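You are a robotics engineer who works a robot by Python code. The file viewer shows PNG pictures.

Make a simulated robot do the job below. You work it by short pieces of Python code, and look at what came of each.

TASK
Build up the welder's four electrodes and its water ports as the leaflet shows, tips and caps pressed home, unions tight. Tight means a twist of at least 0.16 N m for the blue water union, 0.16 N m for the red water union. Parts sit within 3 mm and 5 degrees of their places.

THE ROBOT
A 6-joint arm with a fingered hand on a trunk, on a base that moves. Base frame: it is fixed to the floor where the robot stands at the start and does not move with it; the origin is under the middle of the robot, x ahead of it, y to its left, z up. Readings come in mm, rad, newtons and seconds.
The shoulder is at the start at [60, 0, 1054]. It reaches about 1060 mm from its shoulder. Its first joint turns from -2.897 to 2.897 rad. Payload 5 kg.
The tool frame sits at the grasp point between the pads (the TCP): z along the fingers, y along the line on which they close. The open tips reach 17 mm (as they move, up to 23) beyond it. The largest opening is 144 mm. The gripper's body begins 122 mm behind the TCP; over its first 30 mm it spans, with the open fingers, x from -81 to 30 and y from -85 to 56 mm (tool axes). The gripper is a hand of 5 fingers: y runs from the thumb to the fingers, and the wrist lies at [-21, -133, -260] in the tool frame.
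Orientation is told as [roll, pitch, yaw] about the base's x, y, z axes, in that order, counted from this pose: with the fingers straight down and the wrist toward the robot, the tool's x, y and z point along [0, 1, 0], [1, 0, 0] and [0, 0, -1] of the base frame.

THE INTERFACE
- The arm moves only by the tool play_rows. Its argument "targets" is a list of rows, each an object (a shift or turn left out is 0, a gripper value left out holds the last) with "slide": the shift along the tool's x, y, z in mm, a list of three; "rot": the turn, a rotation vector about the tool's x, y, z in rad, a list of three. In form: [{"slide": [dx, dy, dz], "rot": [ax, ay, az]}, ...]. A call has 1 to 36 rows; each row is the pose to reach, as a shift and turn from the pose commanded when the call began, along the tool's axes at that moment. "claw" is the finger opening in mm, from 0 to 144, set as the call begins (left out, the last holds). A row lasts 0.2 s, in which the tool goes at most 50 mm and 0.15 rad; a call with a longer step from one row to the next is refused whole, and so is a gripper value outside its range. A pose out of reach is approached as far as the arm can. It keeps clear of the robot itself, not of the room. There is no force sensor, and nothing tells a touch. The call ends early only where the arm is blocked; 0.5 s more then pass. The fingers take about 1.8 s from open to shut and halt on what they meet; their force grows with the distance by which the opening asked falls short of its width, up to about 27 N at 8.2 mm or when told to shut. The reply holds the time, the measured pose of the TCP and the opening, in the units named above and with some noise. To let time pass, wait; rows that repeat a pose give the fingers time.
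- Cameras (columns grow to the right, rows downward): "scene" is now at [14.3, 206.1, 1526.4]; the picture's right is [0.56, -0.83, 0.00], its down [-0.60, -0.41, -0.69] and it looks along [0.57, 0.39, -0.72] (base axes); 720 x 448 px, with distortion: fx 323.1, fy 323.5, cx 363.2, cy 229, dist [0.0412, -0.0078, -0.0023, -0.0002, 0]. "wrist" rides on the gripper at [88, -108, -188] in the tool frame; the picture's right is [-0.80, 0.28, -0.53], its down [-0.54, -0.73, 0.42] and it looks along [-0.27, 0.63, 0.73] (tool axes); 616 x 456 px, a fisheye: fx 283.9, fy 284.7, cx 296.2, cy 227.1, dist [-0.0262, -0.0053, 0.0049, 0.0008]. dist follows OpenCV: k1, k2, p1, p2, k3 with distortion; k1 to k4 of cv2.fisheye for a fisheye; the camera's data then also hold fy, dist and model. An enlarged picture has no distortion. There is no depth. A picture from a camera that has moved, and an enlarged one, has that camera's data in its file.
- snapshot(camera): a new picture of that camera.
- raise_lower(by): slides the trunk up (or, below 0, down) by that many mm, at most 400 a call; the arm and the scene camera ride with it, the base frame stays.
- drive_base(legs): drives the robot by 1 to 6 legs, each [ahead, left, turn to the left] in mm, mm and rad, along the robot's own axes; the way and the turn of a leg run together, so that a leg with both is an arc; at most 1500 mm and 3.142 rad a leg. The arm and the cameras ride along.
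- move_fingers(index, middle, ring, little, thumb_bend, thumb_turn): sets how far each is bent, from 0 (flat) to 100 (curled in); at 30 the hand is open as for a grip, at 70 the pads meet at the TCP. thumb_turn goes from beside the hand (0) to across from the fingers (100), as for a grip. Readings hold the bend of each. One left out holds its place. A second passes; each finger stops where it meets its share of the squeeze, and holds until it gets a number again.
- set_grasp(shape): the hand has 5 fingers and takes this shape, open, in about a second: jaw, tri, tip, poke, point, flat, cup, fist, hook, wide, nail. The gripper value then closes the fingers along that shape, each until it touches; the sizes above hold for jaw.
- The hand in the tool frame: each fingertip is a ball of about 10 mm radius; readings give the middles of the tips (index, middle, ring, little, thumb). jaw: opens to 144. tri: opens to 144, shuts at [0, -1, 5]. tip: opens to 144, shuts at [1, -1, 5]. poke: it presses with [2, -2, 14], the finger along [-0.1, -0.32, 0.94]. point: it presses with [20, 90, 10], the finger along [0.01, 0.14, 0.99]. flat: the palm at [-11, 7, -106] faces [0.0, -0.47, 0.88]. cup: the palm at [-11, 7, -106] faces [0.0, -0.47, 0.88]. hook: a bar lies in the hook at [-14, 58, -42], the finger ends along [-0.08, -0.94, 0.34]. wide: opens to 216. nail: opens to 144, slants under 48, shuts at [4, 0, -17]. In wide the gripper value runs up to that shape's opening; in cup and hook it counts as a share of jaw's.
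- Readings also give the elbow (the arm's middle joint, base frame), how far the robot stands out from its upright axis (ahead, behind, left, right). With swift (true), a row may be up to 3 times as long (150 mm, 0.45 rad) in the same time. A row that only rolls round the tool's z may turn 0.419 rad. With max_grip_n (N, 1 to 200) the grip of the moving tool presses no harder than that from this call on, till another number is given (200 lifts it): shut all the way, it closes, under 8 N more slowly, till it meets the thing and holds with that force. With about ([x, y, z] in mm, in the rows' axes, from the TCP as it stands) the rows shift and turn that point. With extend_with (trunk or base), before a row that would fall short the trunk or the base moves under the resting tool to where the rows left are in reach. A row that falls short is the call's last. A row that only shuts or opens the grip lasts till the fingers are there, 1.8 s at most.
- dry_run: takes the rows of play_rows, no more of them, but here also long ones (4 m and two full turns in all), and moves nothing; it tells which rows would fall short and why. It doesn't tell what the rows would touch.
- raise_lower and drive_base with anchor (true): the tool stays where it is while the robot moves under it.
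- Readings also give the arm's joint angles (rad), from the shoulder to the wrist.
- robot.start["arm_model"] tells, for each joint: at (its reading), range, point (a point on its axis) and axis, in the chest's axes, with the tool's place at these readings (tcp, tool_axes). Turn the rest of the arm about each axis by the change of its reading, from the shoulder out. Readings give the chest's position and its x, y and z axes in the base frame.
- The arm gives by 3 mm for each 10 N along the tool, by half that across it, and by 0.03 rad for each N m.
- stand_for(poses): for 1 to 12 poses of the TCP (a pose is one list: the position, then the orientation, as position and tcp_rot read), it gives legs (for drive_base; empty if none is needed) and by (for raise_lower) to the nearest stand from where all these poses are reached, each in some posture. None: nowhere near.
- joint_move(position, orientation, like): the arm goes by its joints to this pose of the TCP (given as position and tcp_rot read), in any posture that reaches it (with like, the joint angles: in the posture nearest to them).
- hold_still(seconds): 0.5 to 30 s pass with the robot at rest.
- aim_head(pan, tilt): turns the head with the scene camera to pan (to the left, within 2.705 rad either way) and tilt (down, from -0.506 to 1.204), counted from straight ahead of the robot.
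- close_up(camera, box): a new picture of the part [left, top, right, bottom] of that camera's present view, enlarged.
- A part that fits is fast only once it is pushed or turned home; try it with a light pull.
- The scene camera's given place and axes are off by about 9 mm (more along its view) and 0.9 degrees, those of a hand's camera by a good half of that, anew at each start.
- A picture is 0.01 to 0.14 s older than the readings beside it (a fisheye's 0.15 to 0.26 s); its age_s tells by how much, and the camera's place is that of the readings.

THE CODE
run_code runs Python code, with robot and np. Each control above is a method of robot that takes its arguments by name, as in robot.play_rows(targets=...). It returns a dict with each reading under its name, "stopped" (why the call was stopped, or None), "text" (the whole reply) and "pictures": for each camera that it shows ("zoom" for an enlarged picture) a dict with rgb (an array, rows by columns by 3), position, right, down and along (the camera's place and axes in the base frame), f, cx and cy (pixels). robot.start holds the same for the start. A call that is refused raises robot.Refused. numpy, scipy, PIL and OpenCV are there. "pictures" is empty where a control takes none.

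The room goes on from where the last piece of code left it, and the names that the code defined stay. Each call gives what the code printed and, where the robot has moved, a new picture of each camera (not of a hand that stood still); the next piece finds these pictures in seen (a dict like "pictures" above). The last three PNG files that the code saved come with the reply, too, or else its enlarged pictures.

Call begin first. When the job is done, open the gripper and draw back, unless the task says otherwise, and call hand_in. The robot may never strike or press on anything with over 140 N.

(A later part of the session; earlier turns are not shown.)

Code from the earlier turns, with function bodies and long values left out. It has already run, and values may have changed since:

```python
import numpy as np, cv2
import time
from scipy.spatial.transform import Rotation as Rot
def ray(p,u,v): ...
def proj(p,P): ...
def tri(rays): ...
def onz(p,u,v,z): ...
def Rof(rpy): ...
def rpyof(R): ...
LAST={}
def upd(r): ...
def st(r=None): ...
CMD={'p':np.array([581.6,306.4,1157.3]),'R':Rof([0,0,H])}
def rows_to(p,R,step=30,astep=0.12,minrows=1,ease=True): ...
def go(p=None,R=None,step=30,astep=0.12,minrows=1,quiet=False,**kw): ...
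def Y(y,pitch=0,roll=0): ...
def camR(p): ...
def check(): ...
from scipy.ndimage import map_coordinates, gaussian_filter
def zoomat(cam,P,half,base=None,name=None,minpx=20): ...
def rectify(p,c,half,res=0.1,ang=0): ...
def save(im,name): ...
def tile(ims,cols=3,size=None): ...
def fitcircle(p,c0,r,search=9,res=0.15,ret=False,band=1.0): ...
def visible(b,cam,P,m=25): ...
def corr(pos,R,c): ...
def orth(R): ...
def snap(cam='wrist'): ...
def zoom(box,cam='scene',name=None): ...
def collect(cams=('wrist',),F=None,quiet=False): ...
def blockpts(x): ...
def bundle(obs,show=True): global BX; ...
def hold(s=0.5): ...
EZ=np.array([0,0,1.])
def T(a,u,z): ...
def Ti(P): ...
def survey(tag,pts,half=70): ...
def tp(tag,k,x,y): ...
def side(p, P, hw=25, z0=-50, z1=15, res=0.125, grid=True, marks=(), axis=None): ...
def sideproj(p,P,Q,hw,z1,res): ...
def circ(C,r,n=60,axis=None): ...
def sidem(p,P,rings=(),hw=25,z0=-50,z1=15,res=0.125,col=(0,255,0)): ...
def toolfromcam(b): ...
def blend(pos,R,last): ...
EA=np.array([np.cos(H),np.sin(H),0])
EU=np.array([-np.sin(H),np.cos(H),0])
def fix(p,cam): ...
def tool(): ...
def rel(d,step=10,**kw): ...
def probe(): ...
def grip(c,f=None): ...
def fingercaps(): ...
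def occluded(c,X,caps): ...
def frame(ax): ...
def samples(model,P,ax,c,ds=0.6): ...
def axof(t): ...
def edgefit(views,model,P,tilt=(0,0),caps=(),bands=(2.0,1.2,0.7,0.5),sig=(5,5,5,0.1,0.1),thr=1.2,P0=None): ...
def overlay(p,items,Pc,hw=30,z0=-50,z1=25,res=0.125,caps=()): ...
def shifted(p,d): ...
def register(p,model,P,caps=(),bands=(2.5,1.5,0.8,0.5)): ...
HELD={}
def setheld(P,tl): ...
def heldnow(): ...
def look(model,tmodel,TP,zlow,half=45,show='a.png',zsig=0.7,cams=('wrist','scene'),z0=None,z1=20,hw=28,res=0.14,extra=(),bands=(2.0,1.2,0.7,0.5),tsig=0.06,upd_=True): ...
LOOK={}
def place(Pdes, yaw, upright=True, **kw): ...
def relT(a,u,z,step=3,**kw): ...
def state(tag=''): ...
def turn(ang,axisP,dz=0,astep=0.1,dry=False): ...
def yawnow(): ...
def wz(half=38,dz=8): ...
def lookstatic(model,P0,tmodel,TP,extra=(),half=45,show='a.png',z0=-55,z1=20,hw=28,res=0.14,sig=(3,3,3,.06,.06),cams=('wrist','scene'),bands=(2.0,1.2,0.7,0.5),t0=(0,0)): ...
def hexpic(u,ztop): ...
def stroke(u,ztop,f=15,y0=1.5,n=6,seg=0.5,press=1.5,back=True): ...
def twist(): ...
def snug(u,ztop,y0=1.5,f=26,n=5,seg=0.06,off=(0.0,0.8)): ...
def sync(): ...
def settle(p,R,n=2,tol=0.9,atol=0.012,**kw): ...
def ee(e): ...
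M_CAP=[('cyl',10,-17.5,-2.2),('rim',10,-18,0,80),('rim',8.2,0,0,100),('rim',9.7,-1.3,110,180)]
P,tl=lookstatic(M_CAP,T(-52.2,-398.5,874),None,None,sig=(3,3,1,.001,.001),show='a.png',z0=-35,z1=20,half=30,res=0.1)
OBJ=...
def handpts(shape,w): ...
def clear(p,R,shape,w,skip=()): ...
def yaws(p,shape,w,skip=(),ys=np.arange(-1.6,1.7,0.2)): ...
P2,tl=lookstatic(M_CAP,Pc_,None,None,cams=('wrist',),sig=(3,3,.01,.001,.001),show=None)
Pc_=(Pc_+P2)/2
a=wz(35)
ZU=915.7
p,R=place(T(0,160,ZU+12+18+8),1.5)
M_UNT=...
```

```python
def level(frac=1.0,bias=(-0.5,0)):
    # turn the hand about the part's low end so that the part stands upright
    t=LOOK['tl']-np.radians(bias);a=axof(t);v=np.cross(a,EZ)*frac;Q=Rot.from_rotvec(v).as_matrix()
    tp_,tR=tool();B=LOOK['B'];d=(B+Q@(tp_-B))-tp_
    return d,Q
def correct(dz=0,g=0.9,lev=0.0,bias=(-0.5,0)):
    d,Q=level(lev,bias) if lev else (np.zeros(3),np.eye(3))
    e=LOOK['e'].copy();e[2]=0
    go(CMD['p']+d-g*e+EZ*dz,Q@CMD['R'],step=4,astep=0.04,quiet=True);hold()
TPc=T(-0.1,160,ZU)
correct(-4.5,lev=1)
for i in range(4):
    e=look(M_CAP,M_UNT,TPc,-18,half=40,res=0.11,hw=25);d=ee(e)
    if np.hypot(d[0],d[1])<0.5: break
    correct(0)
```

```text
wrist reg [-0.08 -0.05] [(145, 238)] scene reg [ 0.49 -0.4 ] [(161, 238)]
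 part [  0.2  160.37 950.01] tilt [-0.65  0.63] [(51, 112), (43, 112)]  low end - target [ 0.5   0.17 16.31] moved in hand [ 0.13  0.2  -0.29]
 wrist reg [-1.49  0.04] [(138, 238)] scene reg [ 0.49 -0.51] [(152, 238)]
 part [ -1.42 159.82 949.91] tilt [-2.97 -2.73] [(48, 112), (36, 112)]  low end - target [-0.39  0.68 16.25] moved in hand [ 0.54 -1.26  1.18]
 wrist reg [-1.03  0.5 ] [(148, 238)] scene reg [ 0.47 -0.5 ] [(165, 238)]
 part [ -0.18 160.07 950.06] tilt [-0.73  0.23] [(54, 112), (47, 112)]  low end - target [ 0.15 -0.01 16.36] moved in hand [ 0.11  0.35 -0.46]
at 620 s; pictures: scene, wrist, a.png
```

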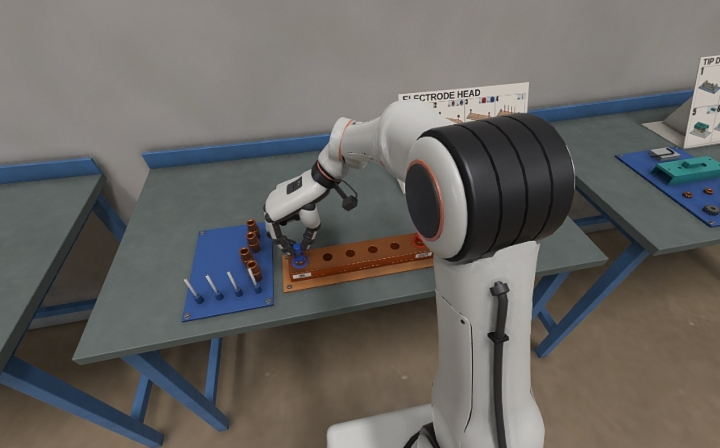

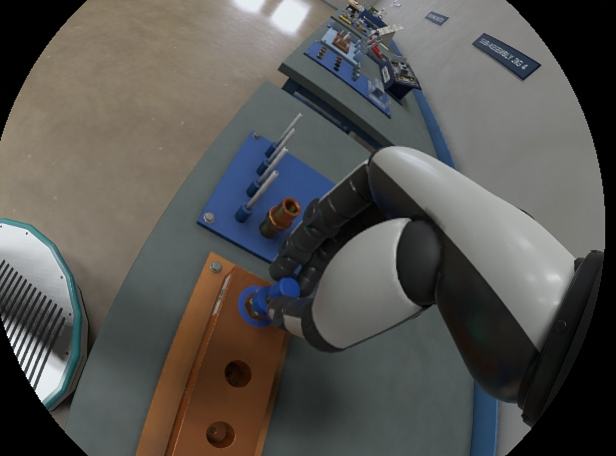

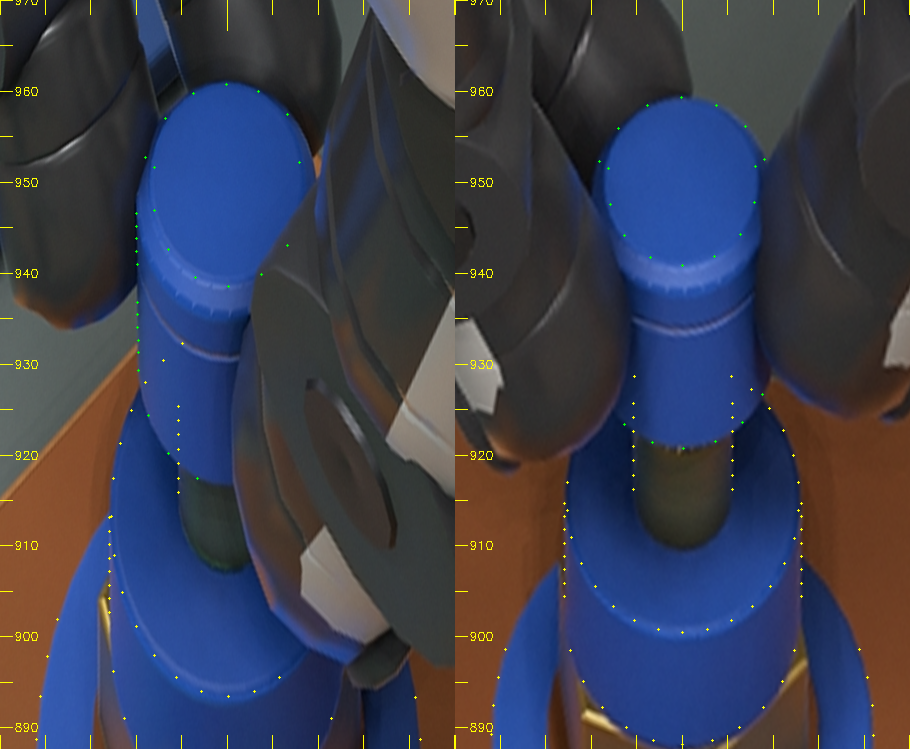

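```python
sync()
for dz in (-7,-4,-4,-3):
    relT(0,0,dz,step=2);hold();state()
    e=look(M_CAP,M_UNT,TPc,-18,half=40,res=0.11,hw=25,zsig=2,tsig=0.02,z0=-55)
    tp_,_=tool()
    if tp_[2]-CMD['p'][2]>3: break
```

```text
cmd [  0.79 162.92 942.74] tool [ -0.35 161.81 943.88] rot err [-0.32 -3.43 -1.72] w 6.8 [[11.8, 10.7, 6.0], [-11.5, 8.1, 6.4], [-0.7, -20.1, 4.1]]
 wrist reg [-0.24 -0.31] [(129, 238)] scene reg [ 0.5  -0.46] [(143, 238)]
 part [ -2.1  159.86 944.29] tilt [-2.39  0.19] [(57, 112), (45, 112)]  low end - target [-1.25 -0.19 10.61] moved in hand [-0.78  0.9   0.1 ]
 cmd [  0.79 162.92 938.74] tool [ -0.1  161.95 942.32] rot err [ 2.05 -4.86 -2.79] w 7.0 [[11.8, 10.7, 6.0], [-11.5, 8.0, 5.2], [-0.9, -20.8, 4.6]]
 wrist reg [-0.35  0.02] [(135, 238)] scene reg [ 0.46 -0.49] [(138, 238)]
 part [ -1.8  159.83 943.13] tilt [-3.7   0.11] [(61, 112), (40, 112)]  low end - target [-0.54 -0.21  9.46] moved in hand [ 0.05 -0.17  0.4 ]
at 623 s; pictures: scene, wrist, a.png
```

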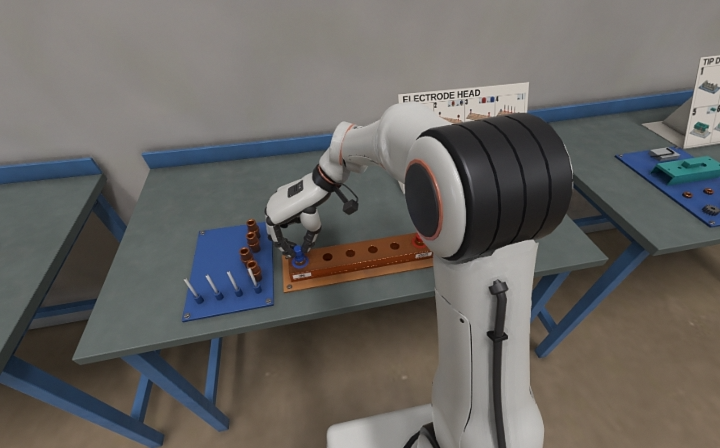

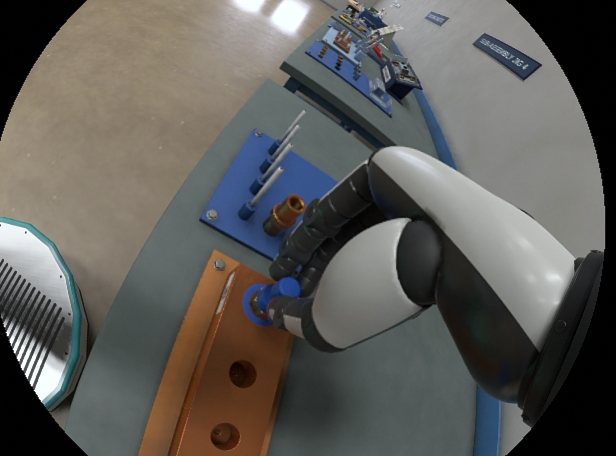

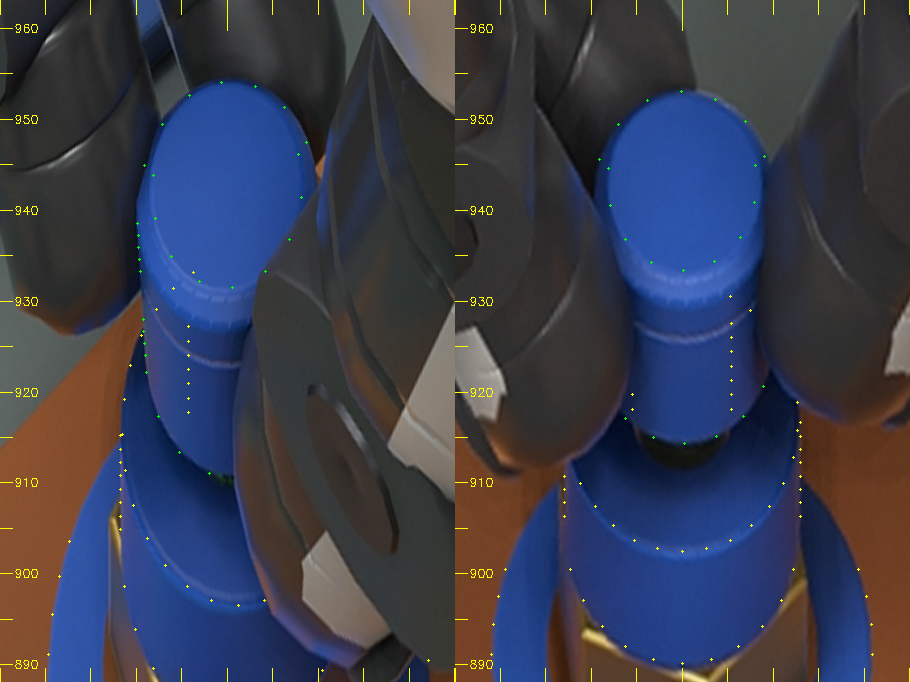

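```python
relT(0,0,3.0);hold()
LOOK['e']=LOOK['e']*0
correct(0,lev=0.9);relT(0.6,0.2,0);hold();state()
e=look(M_CAP,M_UNT,TPc,-18,half=40,res=0.11,hw=25,zsig=2,tsig=0.04,z0=-55)
relT(0,0,-4,step=2);hold();state()
e=look(M_CAP,M_UNT,TPc,-18,half=40,res=0.11,hw=25,zsig=2,tsig=0.04,z0=-55,show='b.png')
```

```text
cmd [  2.23 163.09 941.67] tool [  1.16 161.54 942.46] rot err [-2.9  -4.4  -2.26] w 6.6 [[11.8, 10.7, 6.0], [-11.5, 9.1, 5.6], [-0.9, -20.8, 4.6]]
 wrist reg [-1.49 -0.67] [(128, 238)] scene reg [ 0.41 -0.54] [(141, 238)]
 part [  0.09 159.16 943.82] tilt [-0.57 -1.66] [(51, 112), (40, 112)]  low end - target [ 0.37 -0.32 10.13] moved in hand [ 0.6  -0.26  0.46]
 cmd [  2.23 163.09 937.67] tool [  1.13 162.4  937.99] rot err [-1.77 -5.07 -2.81] w 6.6 [[11.8, 10.7, 6.0], [-11.5, 9.1, 5.6], [0.2, -20.2, 3.7]]
 wrist reg [-1.2   0.09] [(125, 238)] scene reg [ 0.4  -0.55] [(129, 238)]
 part [  0.13 159.76 939.03] tilt [ 0.41 -0.37] [(53, 112), (43, 112)]  low end - target [ 0.1  -0.13  5.33] moved in hand [ 0.07 -0.25 -0.32]
at 627 s; pictures: scene, wrist, a.png, b.png
```

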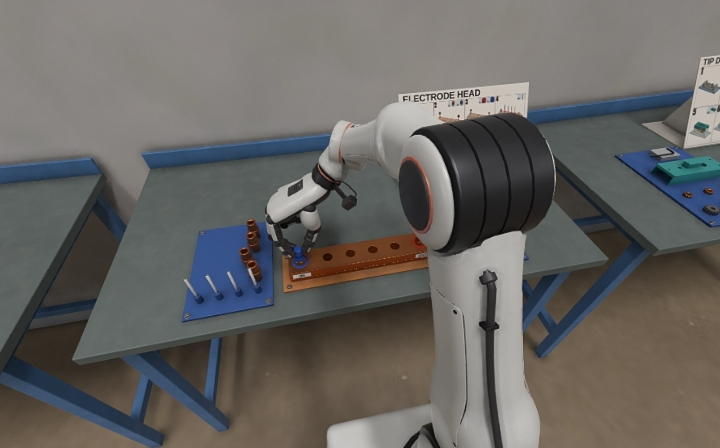

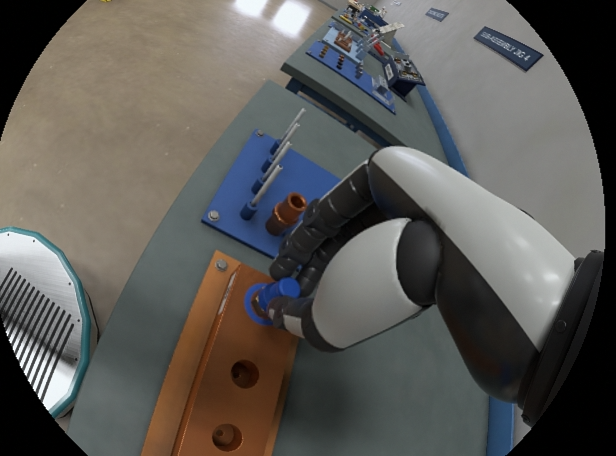

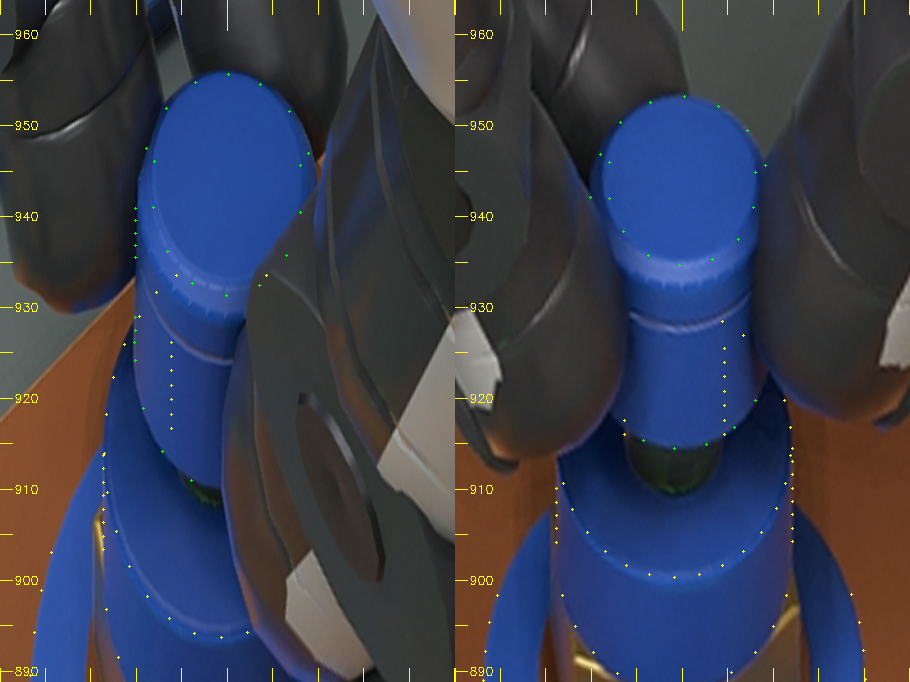

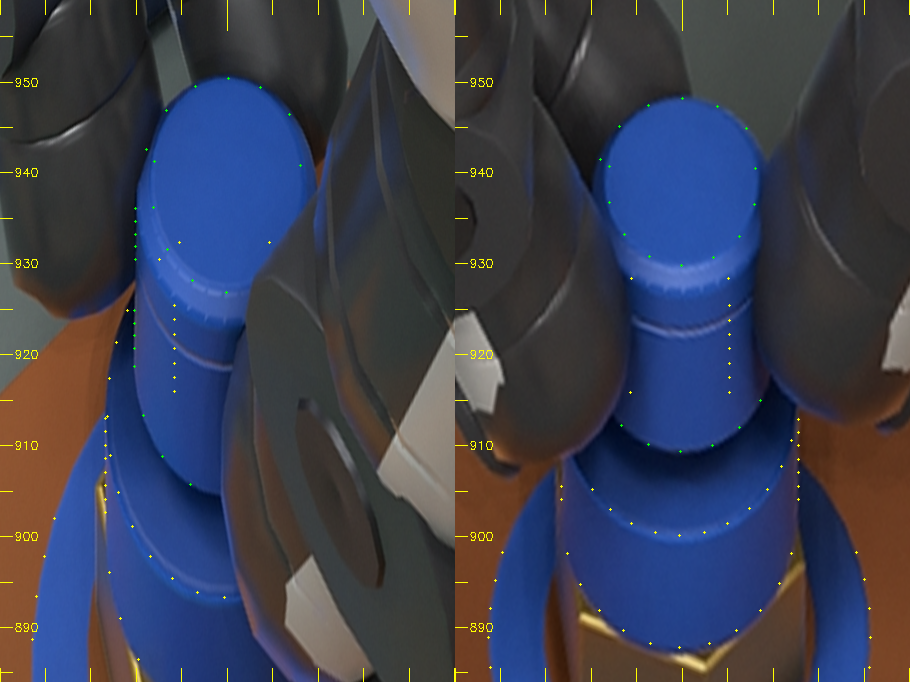

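```python
for dz in (-3,-3,-3):
    relT(0,0,dz,step=2);hold();state()
    e=look(M_CAP,M_UNT,TPc,-18,half=40,res=0.11,hw=25,zsig=2,tsig=0.02,z0=-55)
```

```text
cmd [  2.23 163.09 934.67] tool [  1.01 161.97 934.25] rot err [-1.67 -6.33 -2.77] w 5.4 [[12.5, 11.4, 5.5], [-11.5, 9.1, 5.6], [0.7, -20.9, 5.6]]
 wrist reg [-1.4  -0.36] [(120, 238)] scene reg [ 0.4  -0.46] [(117, 238)]
 part [ -0.31 159.76 935.58] tilt [ 0.   -0.66] [(53, 112), (48, 112)]  low end - target [-0.22 -0.03  1.89] moved in hand [-0.32  0.44  0.3 ]
 cmd [  2.23 163.09 931.67] tool [  1.19 163.03 933.2 ] rot err [ 0.71 -5.73 -2.08] w 5.5 [[13.4, 10.0, 5.3], [-11.4, 7.9, 4.8], [0.7, -20.9, 5.6]]
 wrist reg [-1.28  0.33] [(113, 238)] scene reg [ 0.46 -0.53] [(109, 238)]
 part [ -0.13 160.23 934.05] tilt [-0.17 -0.78] [(46, 112), (37, 112)]  low end - target [0.02 0.47 0.35] moved in hand [-0.   -0.6  -0.48]
 cmd [  2.23 163.09 928.67] tool [  1.44 162.27 932.45] rot err [ 1.83 -7.56 -2.84] w 5.9 [[13.0, 10.5, 5.0], [-11.4, 7.9, 4.8], [1.1, -21.8, 5.2]]
 wrist reg [-1.23 -0.53] [(113, 238)] scene reg [ 0.48 -0.41] [(109, 238)]
 part [ -0.2  159.84 933.94] tilt [-0.49 -0.63] [(53, 112), (36, 112)]  low end - target [0.06 0.04 0.24] moved in hand [-0.32  0.38  0.64]
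at 631 s; pictures: scene, wrist, a.png
```

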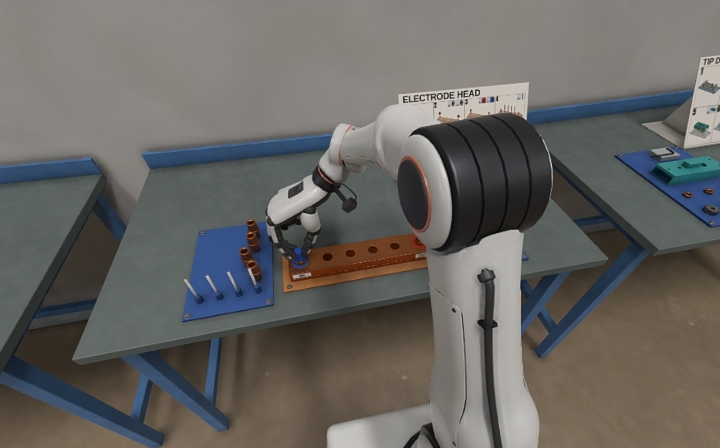

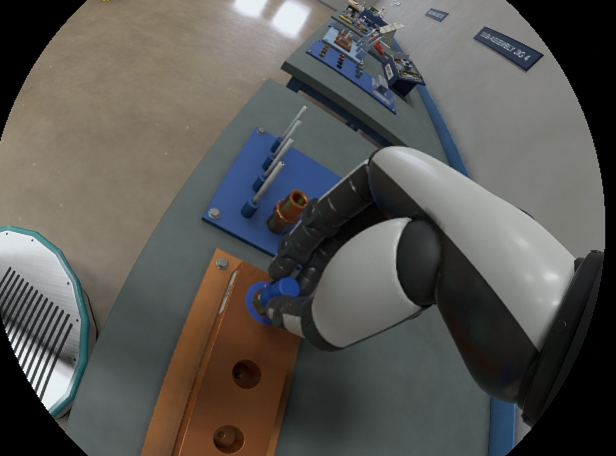

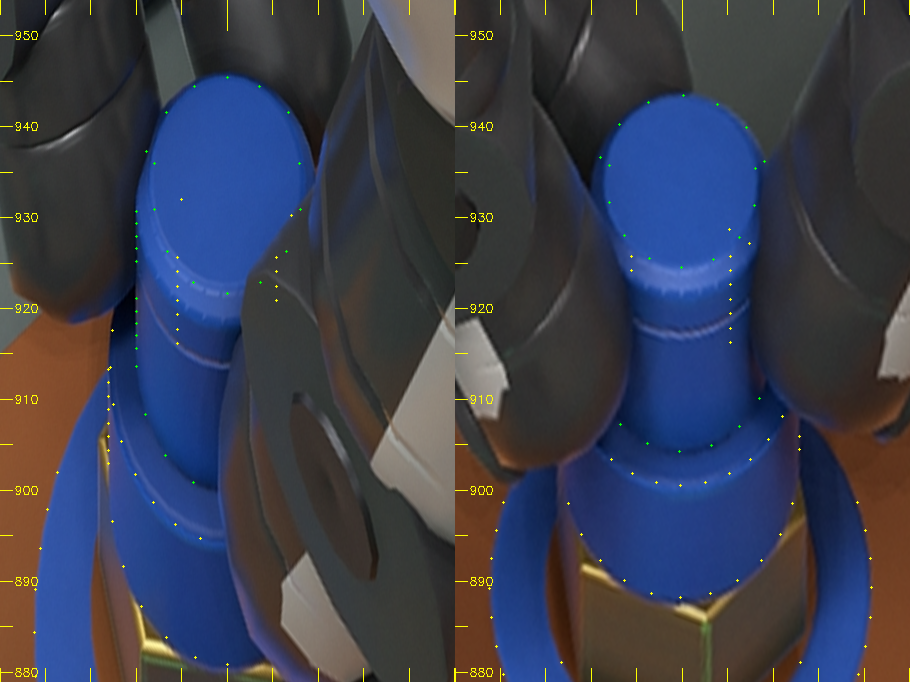

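```python
relT(0,0,3.5);grip(36);relT(0,0,45,step=15);hold();sync()
upd(robot.set_grasp(shape='poke'));hold();print(LAST['fingertips'],LAST['bend'])
R=Y(1.3)
tip=np.array(LAST['fingertips'][0])
def press(P,R,depth=11,steps=(5,3,3),tipoff=None,show=True):
    tip=np.array([2,-2,14.]) if tipoff is None else np.array(tipoff,float)
    settle(P+[0,0,5]-R@tip,R,n=2,step=12)
    ims=[side(zoomat('scene',P,35),P,25,-35,35,0.2)[0],side(zoomat('wrist',P,35),P,25,-35,35,0.2)[0]]
    relT(0,0,-5,step=2.5)
    for s in steps:
        relT(0,0,-s,step=2);hold();tp_,tR=tool();print('  give',round(tp_[2]-CMD['p'][2],1),'tip at',Ti(tp_+tR@np.array(LAST['fingertips'][0])),LAST['fingertips'][0],LAST['bend'][0])
    ims+=[side(zoomat('scene',P,35),P,25,-35,35,0.2)[0],side(zoomat('wrist',P,35),P,25,-35,35,0.2)[0]]
    relT(0,0,sum(steps)+15,step=6);hold();sync()
    return ims
ims=press(T(0,160,933.8),R,steps=(4,3,3))
save(tile(ims,4),'a.png')
```

```text
grip 37.3 [60.0, 60.0, 95.0, 96.0, 59.0, 100.0] [[13.0, 27.5, 6.6], [-13.2, 28.3, 4.7], [0.8, -29.5, 4.0]] None
[[1.7, 7.9, 7.4], [-12.6, -6.2, -64.3], [-36.1, -9.7, -78.5], [-52.5, -12.0, -88.6], [8.6, -3.8, -58.6]] [67.0, 92.0, 95.0, 96.0, 100.0, 100.0]
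 settled 1 [  2.59 160.65 952.73] err [-0.28  0.7   0.07] [4.41 5.01 3.27] w 0.2
  give 6.3 tip at [ -0.66 161.16 945.23] [3.0, -0.9, 4.8] 71.0
BIG ERR t: 642.4
position: [563.2, 625.6, 950.4]
tcp_rot: [0.002, -0.008, 1.505]
width: 0.2
shape: poke
bend: [71.0, 93.0, 95.0, 96.0, 100.0, 100.0]
fingertips: [[3.0, -0.2, 4.1], [-13.2, -4.4, -66.9], [-36.1, -9.7, -78.5], [-52.5, -12.0, -88.6], [8.9, -5.8, -57.6]]
joint angles: [-0.15, 0.23, 0.0, 1.888, 0.506, 1.058, -1.915]
elbow: [225.6, 363.0, 1388.2]
joints allow a turn about the tool's z of: [0.698, -1.047]
trunk travel left (down, up): [-463.0, 127.0]
robot x, y, heading: [57.7, 312.0, 0.194]
stands out: [652.0, 319.0, 319.0, 319.0]
chest position: [57.0, 313.4, 1054.4]
chest axes: [[0.9813, 0.1924, -0.0001], [-0.1924, 0.9813, -0.0007], [0.0, 0.0007, 1.0]]
head pan, tilt: [-0.204, 0.796]
  give 9.2 tip at [ -0.08 161.77 946.24] [2.8, -0.6, 3.7] 71.0
BIG ERR t: 643.8
position: [562.9, 626.3, 949.6]
tcp_rot: [0.003, -0.011, 1.504]
width: 0.2
shape: poke
bend: [71.0, 93.0, 95.0, 96.0, 100.0, 100.0]
fingertips: [[2.8, -0.6, 3.7], [-13.2, -4.4, -66.9], [-36.1, -9.7, -78.5], [-52.5, -12.0, -88.6], [8.9, -5.8, -57.6]]
joint angles: [-0.15, 0.232, 0.0, 1.888, 0.511, 1.054, -1.916]
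elbow: [230.8, 364.9, 1386.6]
joints allow a turn about the tool's z of: [0.698, -1.047]
trunk travel left (down, up): [-463.0, 127.0]
robot x, y, heading: [57.7, 312.0, 0.194]
stands out: [651.0, 319.0, 319.0, 319.0]
chest position: [56.8, 313.1, 1054.4]
chest axes: [[0.9813, 0.1923, 0.0001], [-0.1923, 0.9813, -0.0004], [-0.0002, 0.0004, 1.0]]
head pan, tilt: [-0.204, 0.796]
  give 11.2 tip at [ -0.75 162.45 945.24] [2.8, -0.6, 3.7] 71.0
at 646 s; pictures: scene, wrist, a.png
```

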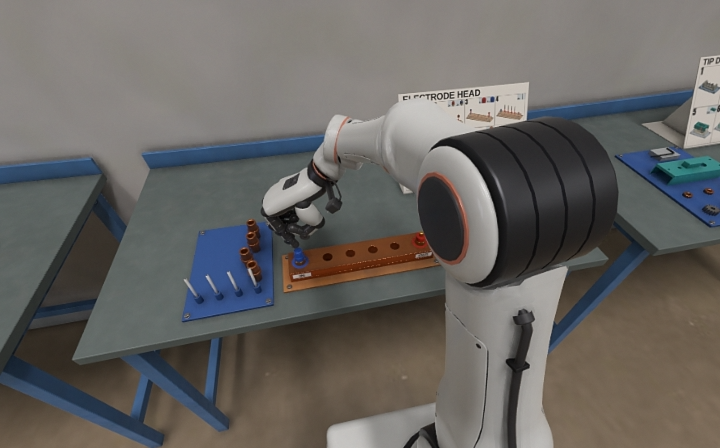

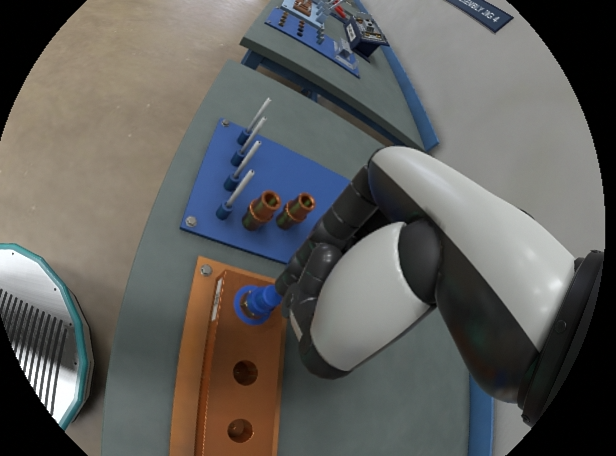

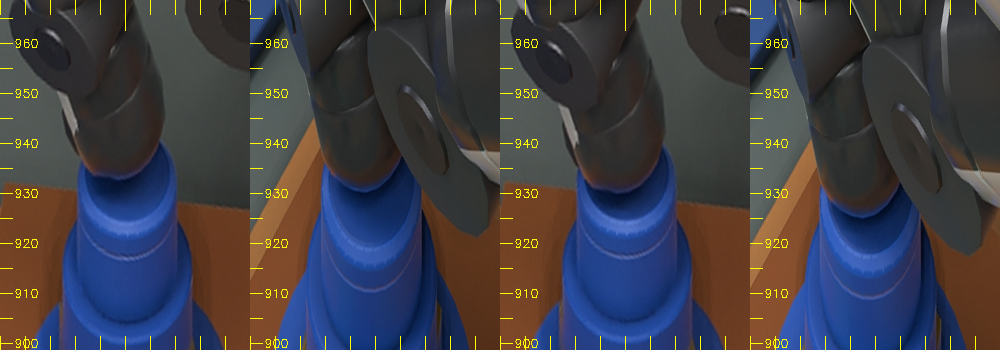

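```python
_go=go
def go(p=None,R=None,step=30,astep=0.12,minrows=1,quiet=False,**kw):
    p=CMD['p'].copy() if p is None else np.array(p,float)
    R=CMD['R'].copy() if R is None else R
    while True:
        rows=rows_to(p,R,step,astep,minrows);part=rows[:36]
        r=upd(robot.play_rows(targets=part,**kw));l=part[-1]
        if r['stopped']:
            print('STOPPED',r['stopped'],st(r));CMD['p']=np.array(r['position']);CMD['R']=Rof(r['tcp_rot'])
            raise RuntimeError('stopped')
        CMD['p']=CMD['p']+CMD['R']@np.array(l['slide']); CMD['R']=CMD['R']@Rot.from_rotvec(l['rot']).as_matrix()
        if len(rows)<=36: break
        kw.pop('claw',None); minrows=max(1,minrows-36)
    e=np.array(r['position'])-CMD['p']
    if not quiet: print(st(r),'err',e)
    if np.linalg.norm(e)>13: print('BIG ERR',e)
    return r
relT(0,0,35,step=15)
upd(robot.set_grasp(shape='tri'));R=Y(1.5)
go(None,R,claw=36,quiet=True);hold(1.0)
settle(T(0,160,933.5)-R@[-0.5,-1.0,0],R,step=10)
grip(0,2);hold(1.0);print(LAST['width'])
a=side(zoomat('scene',T(0,160,925),35),T(0,160,933.8),25,-45,20,0.15)[0]
relT(0,0,4,step=1);hold();state()
b=side(zoomat('scene',T(0,160,925),35),T(0,160,933.8),25,-45,20,0.15)[0]
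grip(36,10)
save(tile([a,b]),'a.png')
P,tl=lookstatic(M_CAP,T(0,160,933.8),M_UNT,TPc,sig=(3,3,2,.01,.01),show=None,z0=-45,z1=20,half=40,res=0.1)
```

```text
settled 1 [ -0.22 160.56 933.14] err [-0.3   0.42  0.36] [1.45 3.97 2.04] w 35.3
 grip 10.7 [69.0, 68.0, 97.0, 98.0, 65.0, 100.0] [[11.8, 11.5, 5.6], [-12.3, 12.8, 5.1], [0.4, -20.2, 3.5]] None
10.7
 cmd [ -0.32 160.8  937.32] tool [ -1.38 161.24 936.16] rot err [-0.98 -4.38 -2.94] w 10.7 [[11.8, 11.5, 5.6], [-12.3, 13.4, 4.4], [0.6, -20.9, 4.0]]
 grip 33.9 [60.0, 60.0, 95.0, 96.0, 61.0, 100.0] [[12.5, 28.0, 6.2], [-13.0, 27.9, 6.3], [0.5, -30.3, 4.8]] None
 wrist reg [-1.47 -0.74] [(120, 238)] scene reg [ 0.38 -0.49] [(149, 238)] 
 part [ -0.29 160.   933.88] tilt [-0.21 -0.05] [(88, 112), (85, 112)]
at 660 s; pictures: scene, wrist, a.png
```

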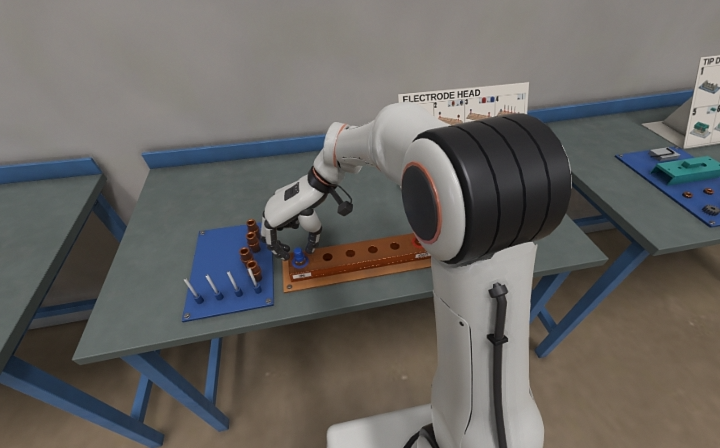

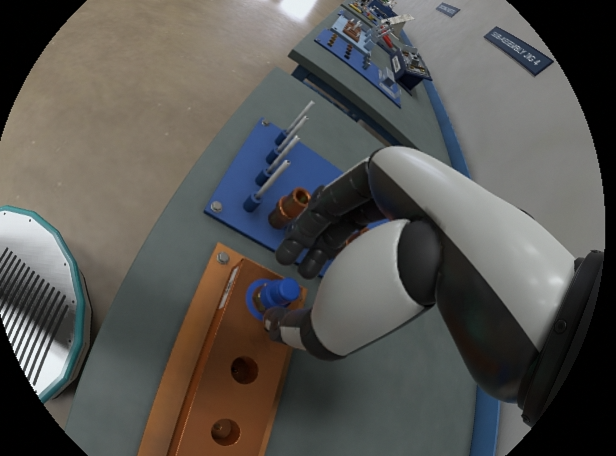

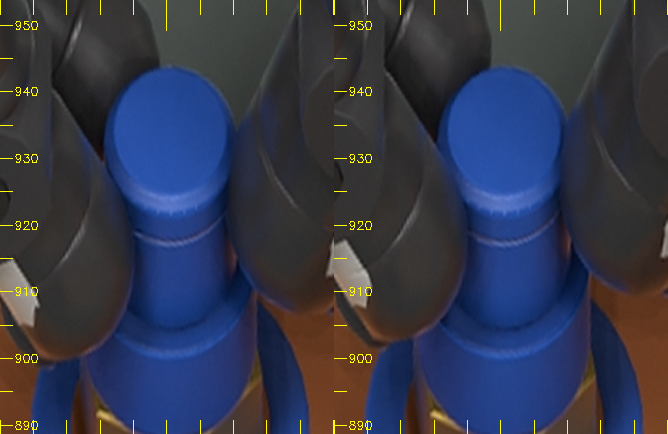

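```python
del OBJ['bc']
sync();relT(0,0,55,step=20)
R=Y(1.5)
go(T(-41,-267,990),R,quiet=True)
settle(T(-41,-267,912),R,n=0,step=20)
Pc_,tl=lookstatic(M_CAP,T(-40.8,-267.3,874),None,None,sig=(3,3,.5,.001,.001),show=None,z0=-35,z1=20,half=30,res=0.1)
def descend(p,R,above=6,n=2):
    settle(np.array(p)+[0,0,above],R,n=n,step=10)
    tp_,tR=tool();e=np.array(p)-tp_
    go(CMD['p']+e*np.array([.7,.7,1]),None,step=3,quiet=True);hold();state()
descend(np.r_[Pc_[:2],875.0]-R@[-0.5,-1.5,0],R)
a=wz(35);grip(0,10)
setheld(np.r_[Pc_[:2],874.0],(0,0));print(HELD)
save(tile([a,wz(35)],2,450),'b.png')
rel([0,0,15],step=5,quiet=True);rel([0,0,75],step=25,quiet=True);hold();sync()
go(T(0,-160,975),Y(1.5),quiet=True)
TPc=T(-0.2,-160,ZU)
p,R=place(T(0,-160,ZU+12+18+8),1.5);settle(p,R,n=1)
e=look(M_CAP,M_UNT,TPc,-18,half=45,bands=(3,2,1.2,0.7,0.5),res=0.11,hw=25)
```

```text
settled 0 [ -39.21 -266.93  912.29] err [-1.74 -0.43 -0.29] [0.29 4.12 3.17] w 33.9
 
 part [ -41.57 -267.61  874.87] tilt [0. 0.] [(68, 112), (92, 112)]
 settled 2 [ -42.87 -265.59  881.53] err [ 0.99 -0.28 -0.53] [-1.5  -6.23  1.67] w 33.9
 cmd [ -41.79 -266.17  874.73] tool [ -41.21 -265.49  875.48] rot err [-0.3   1.88 -4.06] w 36.4 [[12.5, 28.0, 6.2], [-13.0, 27.9, 6.3], [0.1, -28.8, 4.0]]
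 grip 8.5 [68.0, 68.0, 100.0, 100.0, 67.0, 100.0] [[13.0, 11.7, 6.2], [-11.7, 13.3, 5.6], [-0.6, -16.7, 4.1]] None
{'p': array([ 0.14, -1.83,  1.79]), 'ax': array([ 0.01,  0.  , -1.  ])}
 settled 1 [  -0.79 -158.69  954.69] err [0.94 0.71 0.8 ] [2.67 2.63 2.63] w 9.8
 wrist reg [ 0.16 -0.59] [(152, 238)] scene reg [0.46 0.3 ] [(166, 238)]
 part [  -1.26 -158.92  954.85] tilt [-4.35 -1.87] [(21, 112), (34, 112)]  low end - target [ 0.3   1.66 21.21] moved in hand [-0.2   1.58  1.95]
at 681 s; pictures: scene, wrist, b.png, a.png
```

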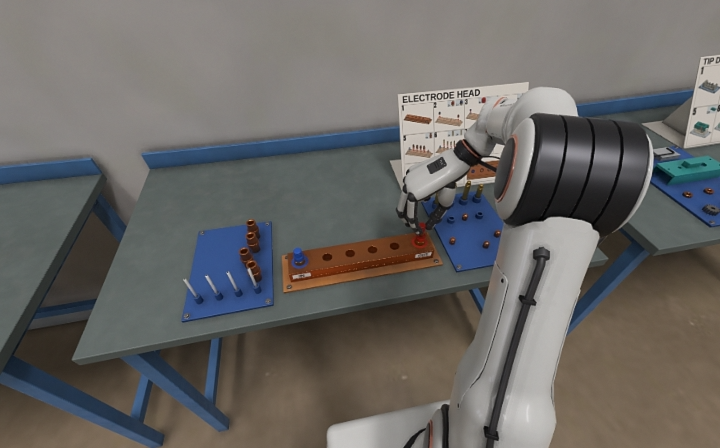

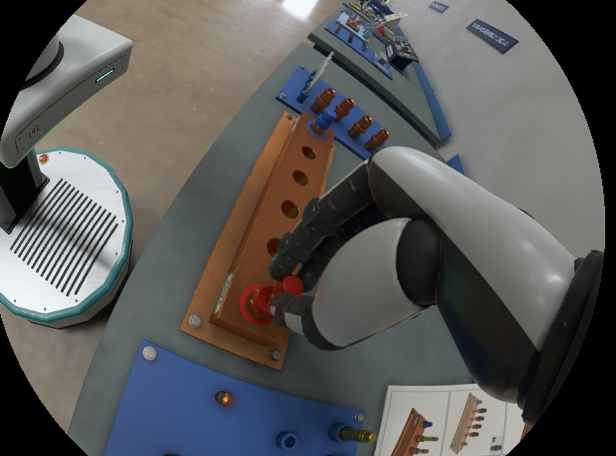

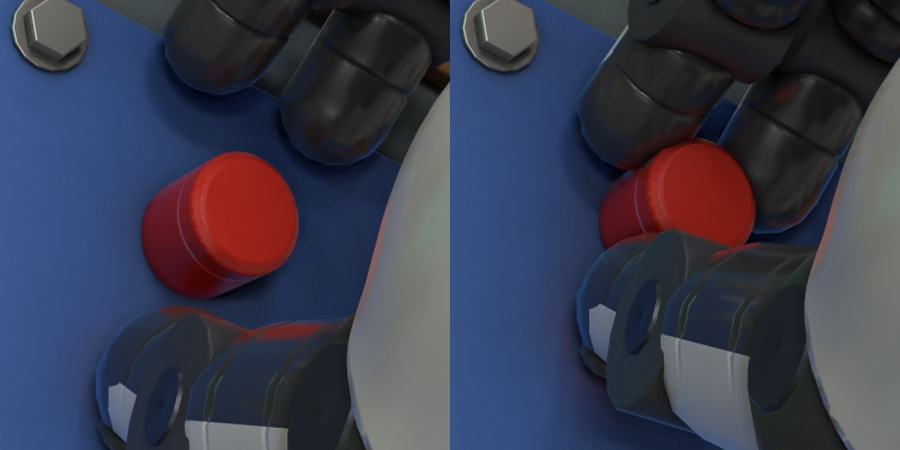

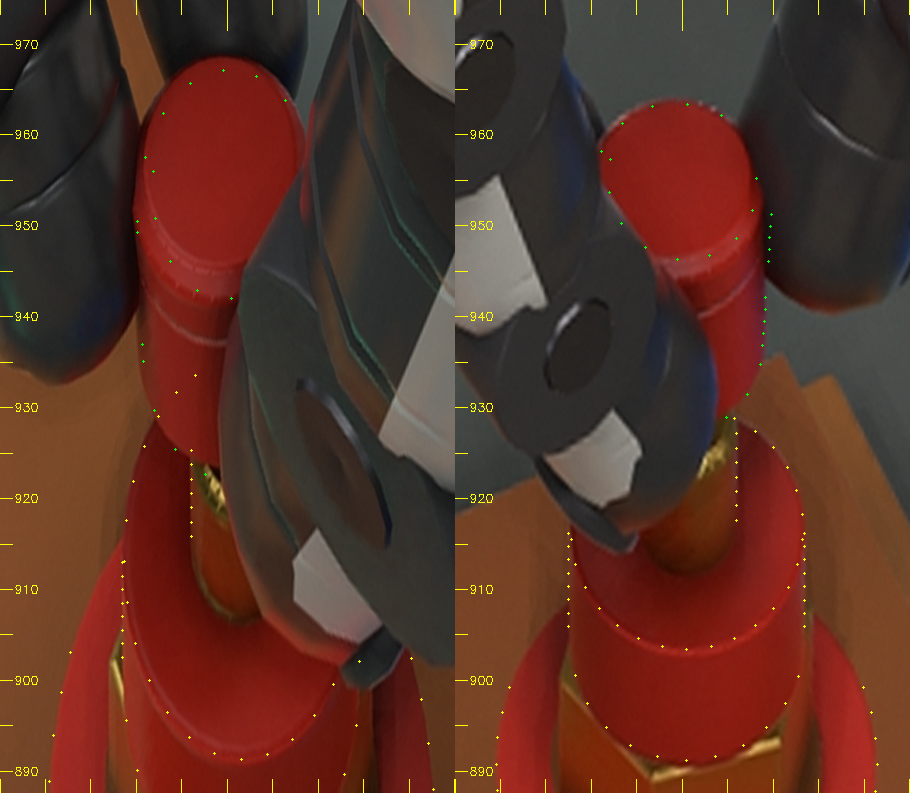

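```python
M_CAP=[('cyl',10,-17.5,-2.2),('rim',10,-18,0,80),('rim',8.2,0,0,110),('rim',9.95,-2.0,0,70),('rim',10,-6.2,0,70),('rim',9.5,-0.9,110,180)]
_edgefit=edgefit
def multifit(views,model,P,tilt=(0,0),caps=(),sig=(3,3,1,.06,.06),starts=None,bands=(1.5,1.0,0.6,0.45)):
    best=None
    starts=starts or [(0,0,0),(1.5,0,0),(-1.5,0,0),(0,1.5,0),(0,-1.5,0),(0,0,1.5),(0,0,-1.5)]
    for s in starts:
        Q=np.array(P)+s[0]*EA+s[1]*EU+s[2]*EZ
        r=edgefit(views,model,Q,tilt,caps=caps,sig=sig,bands=bands,P0=P)
        sc=sum(i[0] for i in r[2])
        if best is None or sc>best[0]: best=(sc,r)
    r=best[1]
    r2=edgefit(views,model,r[0],r[1],caps=caps,sig=sig,bands=(0.7,0.45),P0=P)
    return r2 if sum(i[0] for i in r2[2])>=best[0]-2 else r
def look(model,tmodel,TP,zlow,half=45,show='a.png',zsig=1.0,cams=('wrist','scene'),z0=None,z1=20,hw=26,res=0.13,extra=(),tsig=0.06,upd_=True,multi=True,mid=None,xysig=3):
    P0,t0=heldnow();caps=fingercaps();TP=np.array(TP,float)
    mid=(P0+TP)/2 if mid is None else mid;vs=[];s=''
    for cam in cams:
        z=zoomat(cam,mid,half)
        if tmodel:
            hc=[(P0+axof(t0)*m[2],P0+axof(t0)*m[3],m[1]+0.5) for m in list(model)+list(extra) if m[0]=='cyl' and m[1]>=0]
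            z,d,info=register(z,tmodel,TP,caps+hc);s+=f' {cam} reg {d[:2]} {info}'
        vs.append(z)
    P,tl,info=multifit(vs,model,P0,t0,caps=caps,sig=(xysig,xysig,zsig,tsig,tsig),starts=None if multi else [(0,0,0)])
    B=P+axof(tl)*zlow
    print(s);print(' part',Ti(P),'tilt',np.degrees(tl),info,' low end - target',Ti(B)-Ti(TP),'moved in hand',Ti(P)-Ti(P0))
    if upd_: setheld(P,tl)
    if show:
        z0=z0 or (TP[2]-P[2]-28)
        items=[(list(model),P,tl,(0,255,0))]+([(tmodel,TP,(0,0),(255,255,0))] if tmodel else [])
        save(tile([overlay(z,items,P,hw=hw,z0=z0,z1=z1,res=res,caps=caps) for z in vs]),show)
    LOOK.update(P=P,tl=tl,B=B,vs=vs,e=B-TP)
    return B-TP
HELD['ax']=np.array([0,0,-1.])
p,R=place(T(0,-160,ZU+12+18+7),1.0);settle(p,R,n=1)
t=time.time();e=look(M_CAP,M_UNT,TPc,-18,half=45,res=0.11,hw=25);print(time.time()-t)
```

```text
settled 1 [  -0.32 -161.05  953.06] err [ 0.62  1.18 -0.51] [-1.33  1.74 -2.88] w 8.3
 wrist reg [0.12 0.53] [(154, 238)] scene reg [0.27 0.34] [(183, 238)]
 part [  -1.57 -160.77  954.31] tilt [-7.07  2.74] [(56, 156), (49, 156)]  low end - target [ 0.84 -1.63 20.76] moved in hand [-0.72  0.26  1.09]
24.35247254371643
at 684 s; pictures: scene, wrist, a.png
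```

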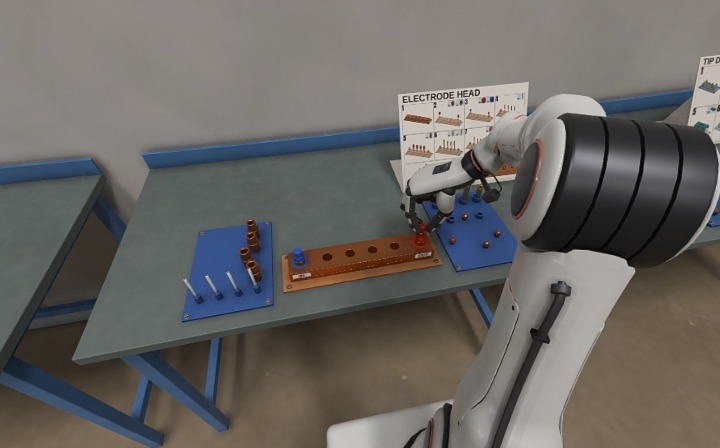

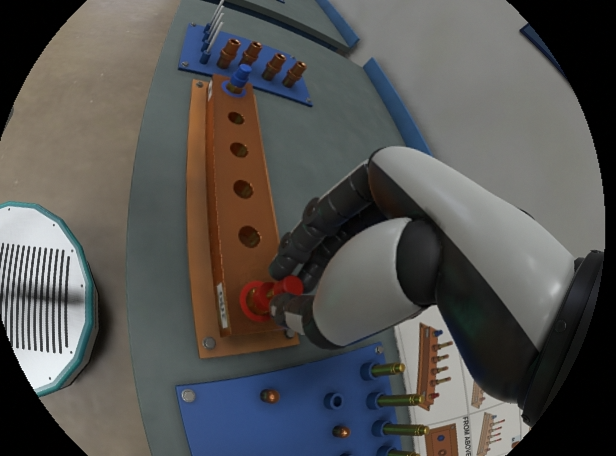

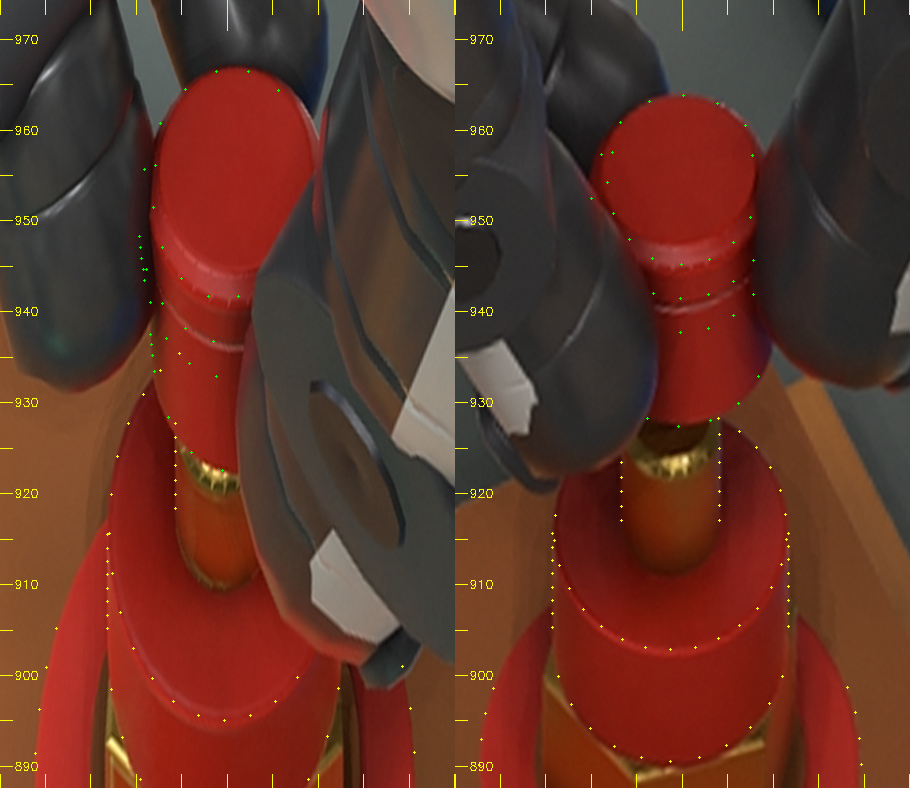

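```python
from scipy.optimize import differential_evolution
def fproj(p,X):
    c=(X-p['position'])@np.array([p['right'],p['down'],p['along']]).T
    return np.stack([c[...,0]/c[...,2]*p['f']+p['cx'],c[...,1]/c[...,2]*p['f']+p['cy']],-1)
_proj=proj
def proj(p,P):
    if p.get('model') in('fisheye','radial'): return _proj(p,P)
    return fproj(p,np.atleast_2d(np.array(P,float)))
def globalfit(views,model,P,tilt=(0,0),caps=(),rng=(3,3,2.5,0.14,0.14),sig=(3,3,1.5,.1,.1),seed=0):
    P=np.array(P,float);prep=[]
    for p in views:
        ppm=p['f']/((P-p['position'])@p['along'])
        g=gaussian_filter(p['rgb'].astype(np.float32),(0.12*ppm,0.12*ppm,0));gy,gx=np.gradient(g,axis=(0,1));gx*=ppm;gy*=ppm
        A=(gx*gx).sum(2);B=(gy*gy).sum(2);C=(gx*gy).sum(2);m=np.sqrt(A+B)+1e-6;w=m/(m+25)/m**2
        c2=gaussian_filter((A-B)*w,0.2*ppm);s2=gaussian_filter(2*C*w,0.2*ppm)
        ax=axof(tilt);X,Tn=samples(model,P,ax,p['position'],ds=0.8);ok=~occluded(p['position'],X,caps)
        uv=fproj(p,X);t2=fproj(p,X+Tn*.2)-uv;th=np.arctan2(t2[:,0],-t2[:,1])
        loc=X-P;h=loc@ax
        prep.append((p,c2,s2,loc[ok],np.cos(2*th[ok]),np.sin(2*th[ok])))
    def cost(x):
        x=np.atleast_2d(x.T);d=x[:,0,None]*EA+x[:,1,None]*EU+x[:,2,None]*EZ;w=np.cross(EZ,x[:,3,None]*EA+x[:,4,None]*EU);s=0
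        for p,c2,s2,loc,c,sn in prep:
            if not len(loc): continue
            X=P+d[:,None]+loc[None]+np.cross(w[:,None],loc[None]);uv=fproj(p,X);co=[uv[...,1].ravel(),uv[...,0].ravel()]
            s=s+(map_coordinates(c2,co,order=1).reshape(len(x),-1)*c+map_coordinates(s2,co,order=1).reshape(len(x),-1)*sn).sum(1)
        return -s+0.5*((x/np.array(sig))**2).sum(1)
    o=differential_evolution(cost,[(-r,r) for r in rng],vectorized=True,updating='deferred',popsize=30,maxiter=120,tol=1e-3,seed=seed,polish=False,strategy='rand1bin',mutation=(0.4,0.8),recombination=0.9)
    x=o.x;return P+x[0]*EA+x[1]*EU+x[2]*EZ,np.array(tilt)+x[3:],-o.fun,sum(len(q[3]) for q in prep)
def multifit(views,model,P,tilt=(0,0),caps=(),sig=(3,3,1,.06,.06),starts=None,rng=None):
    rng=rng or [min(s*2,m) for s,m in zip(sig,(3.5,3.5,4,.15,.15))]
    Q,t,sc,n=globalfit(views,model,P,tilt,caps,rng=rng,sig=sig)
    r=edgefit(views,model,Q,t,caps=caps,sig=(1,1,min(sig[2],1),min(sig[3],.03),min(sig[4],.03)),bands=(0.5,0.4))
    return r[0],r[1],r[2]+[round(sc/max(n,1),2)]
caps=fingercaps();vs=LOOK['vs'];t=time.time()
P,tl,info=multifit(vs,M_CAP,T(-0.5,-160.8,953.5),(0,0),caps,sig=(3,3,1.5,.08,.08));print(Ti(P),np.degrees(tl),info,time.time()-t)
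save(tile([overlay(z,[(M_CAP,P,tl,(0,255,0))],P,hw=20,z0=-42,z1=17,res=0.1,caps=caps) for z in vs]),'a.png')
```

```text
[   0.7  -161.16  953.57] [1.55 2.16] [(47, 156), (57, 156), np.float64(0.54)] 0.46982836723327637
at 684 s; pictures: a.png
```

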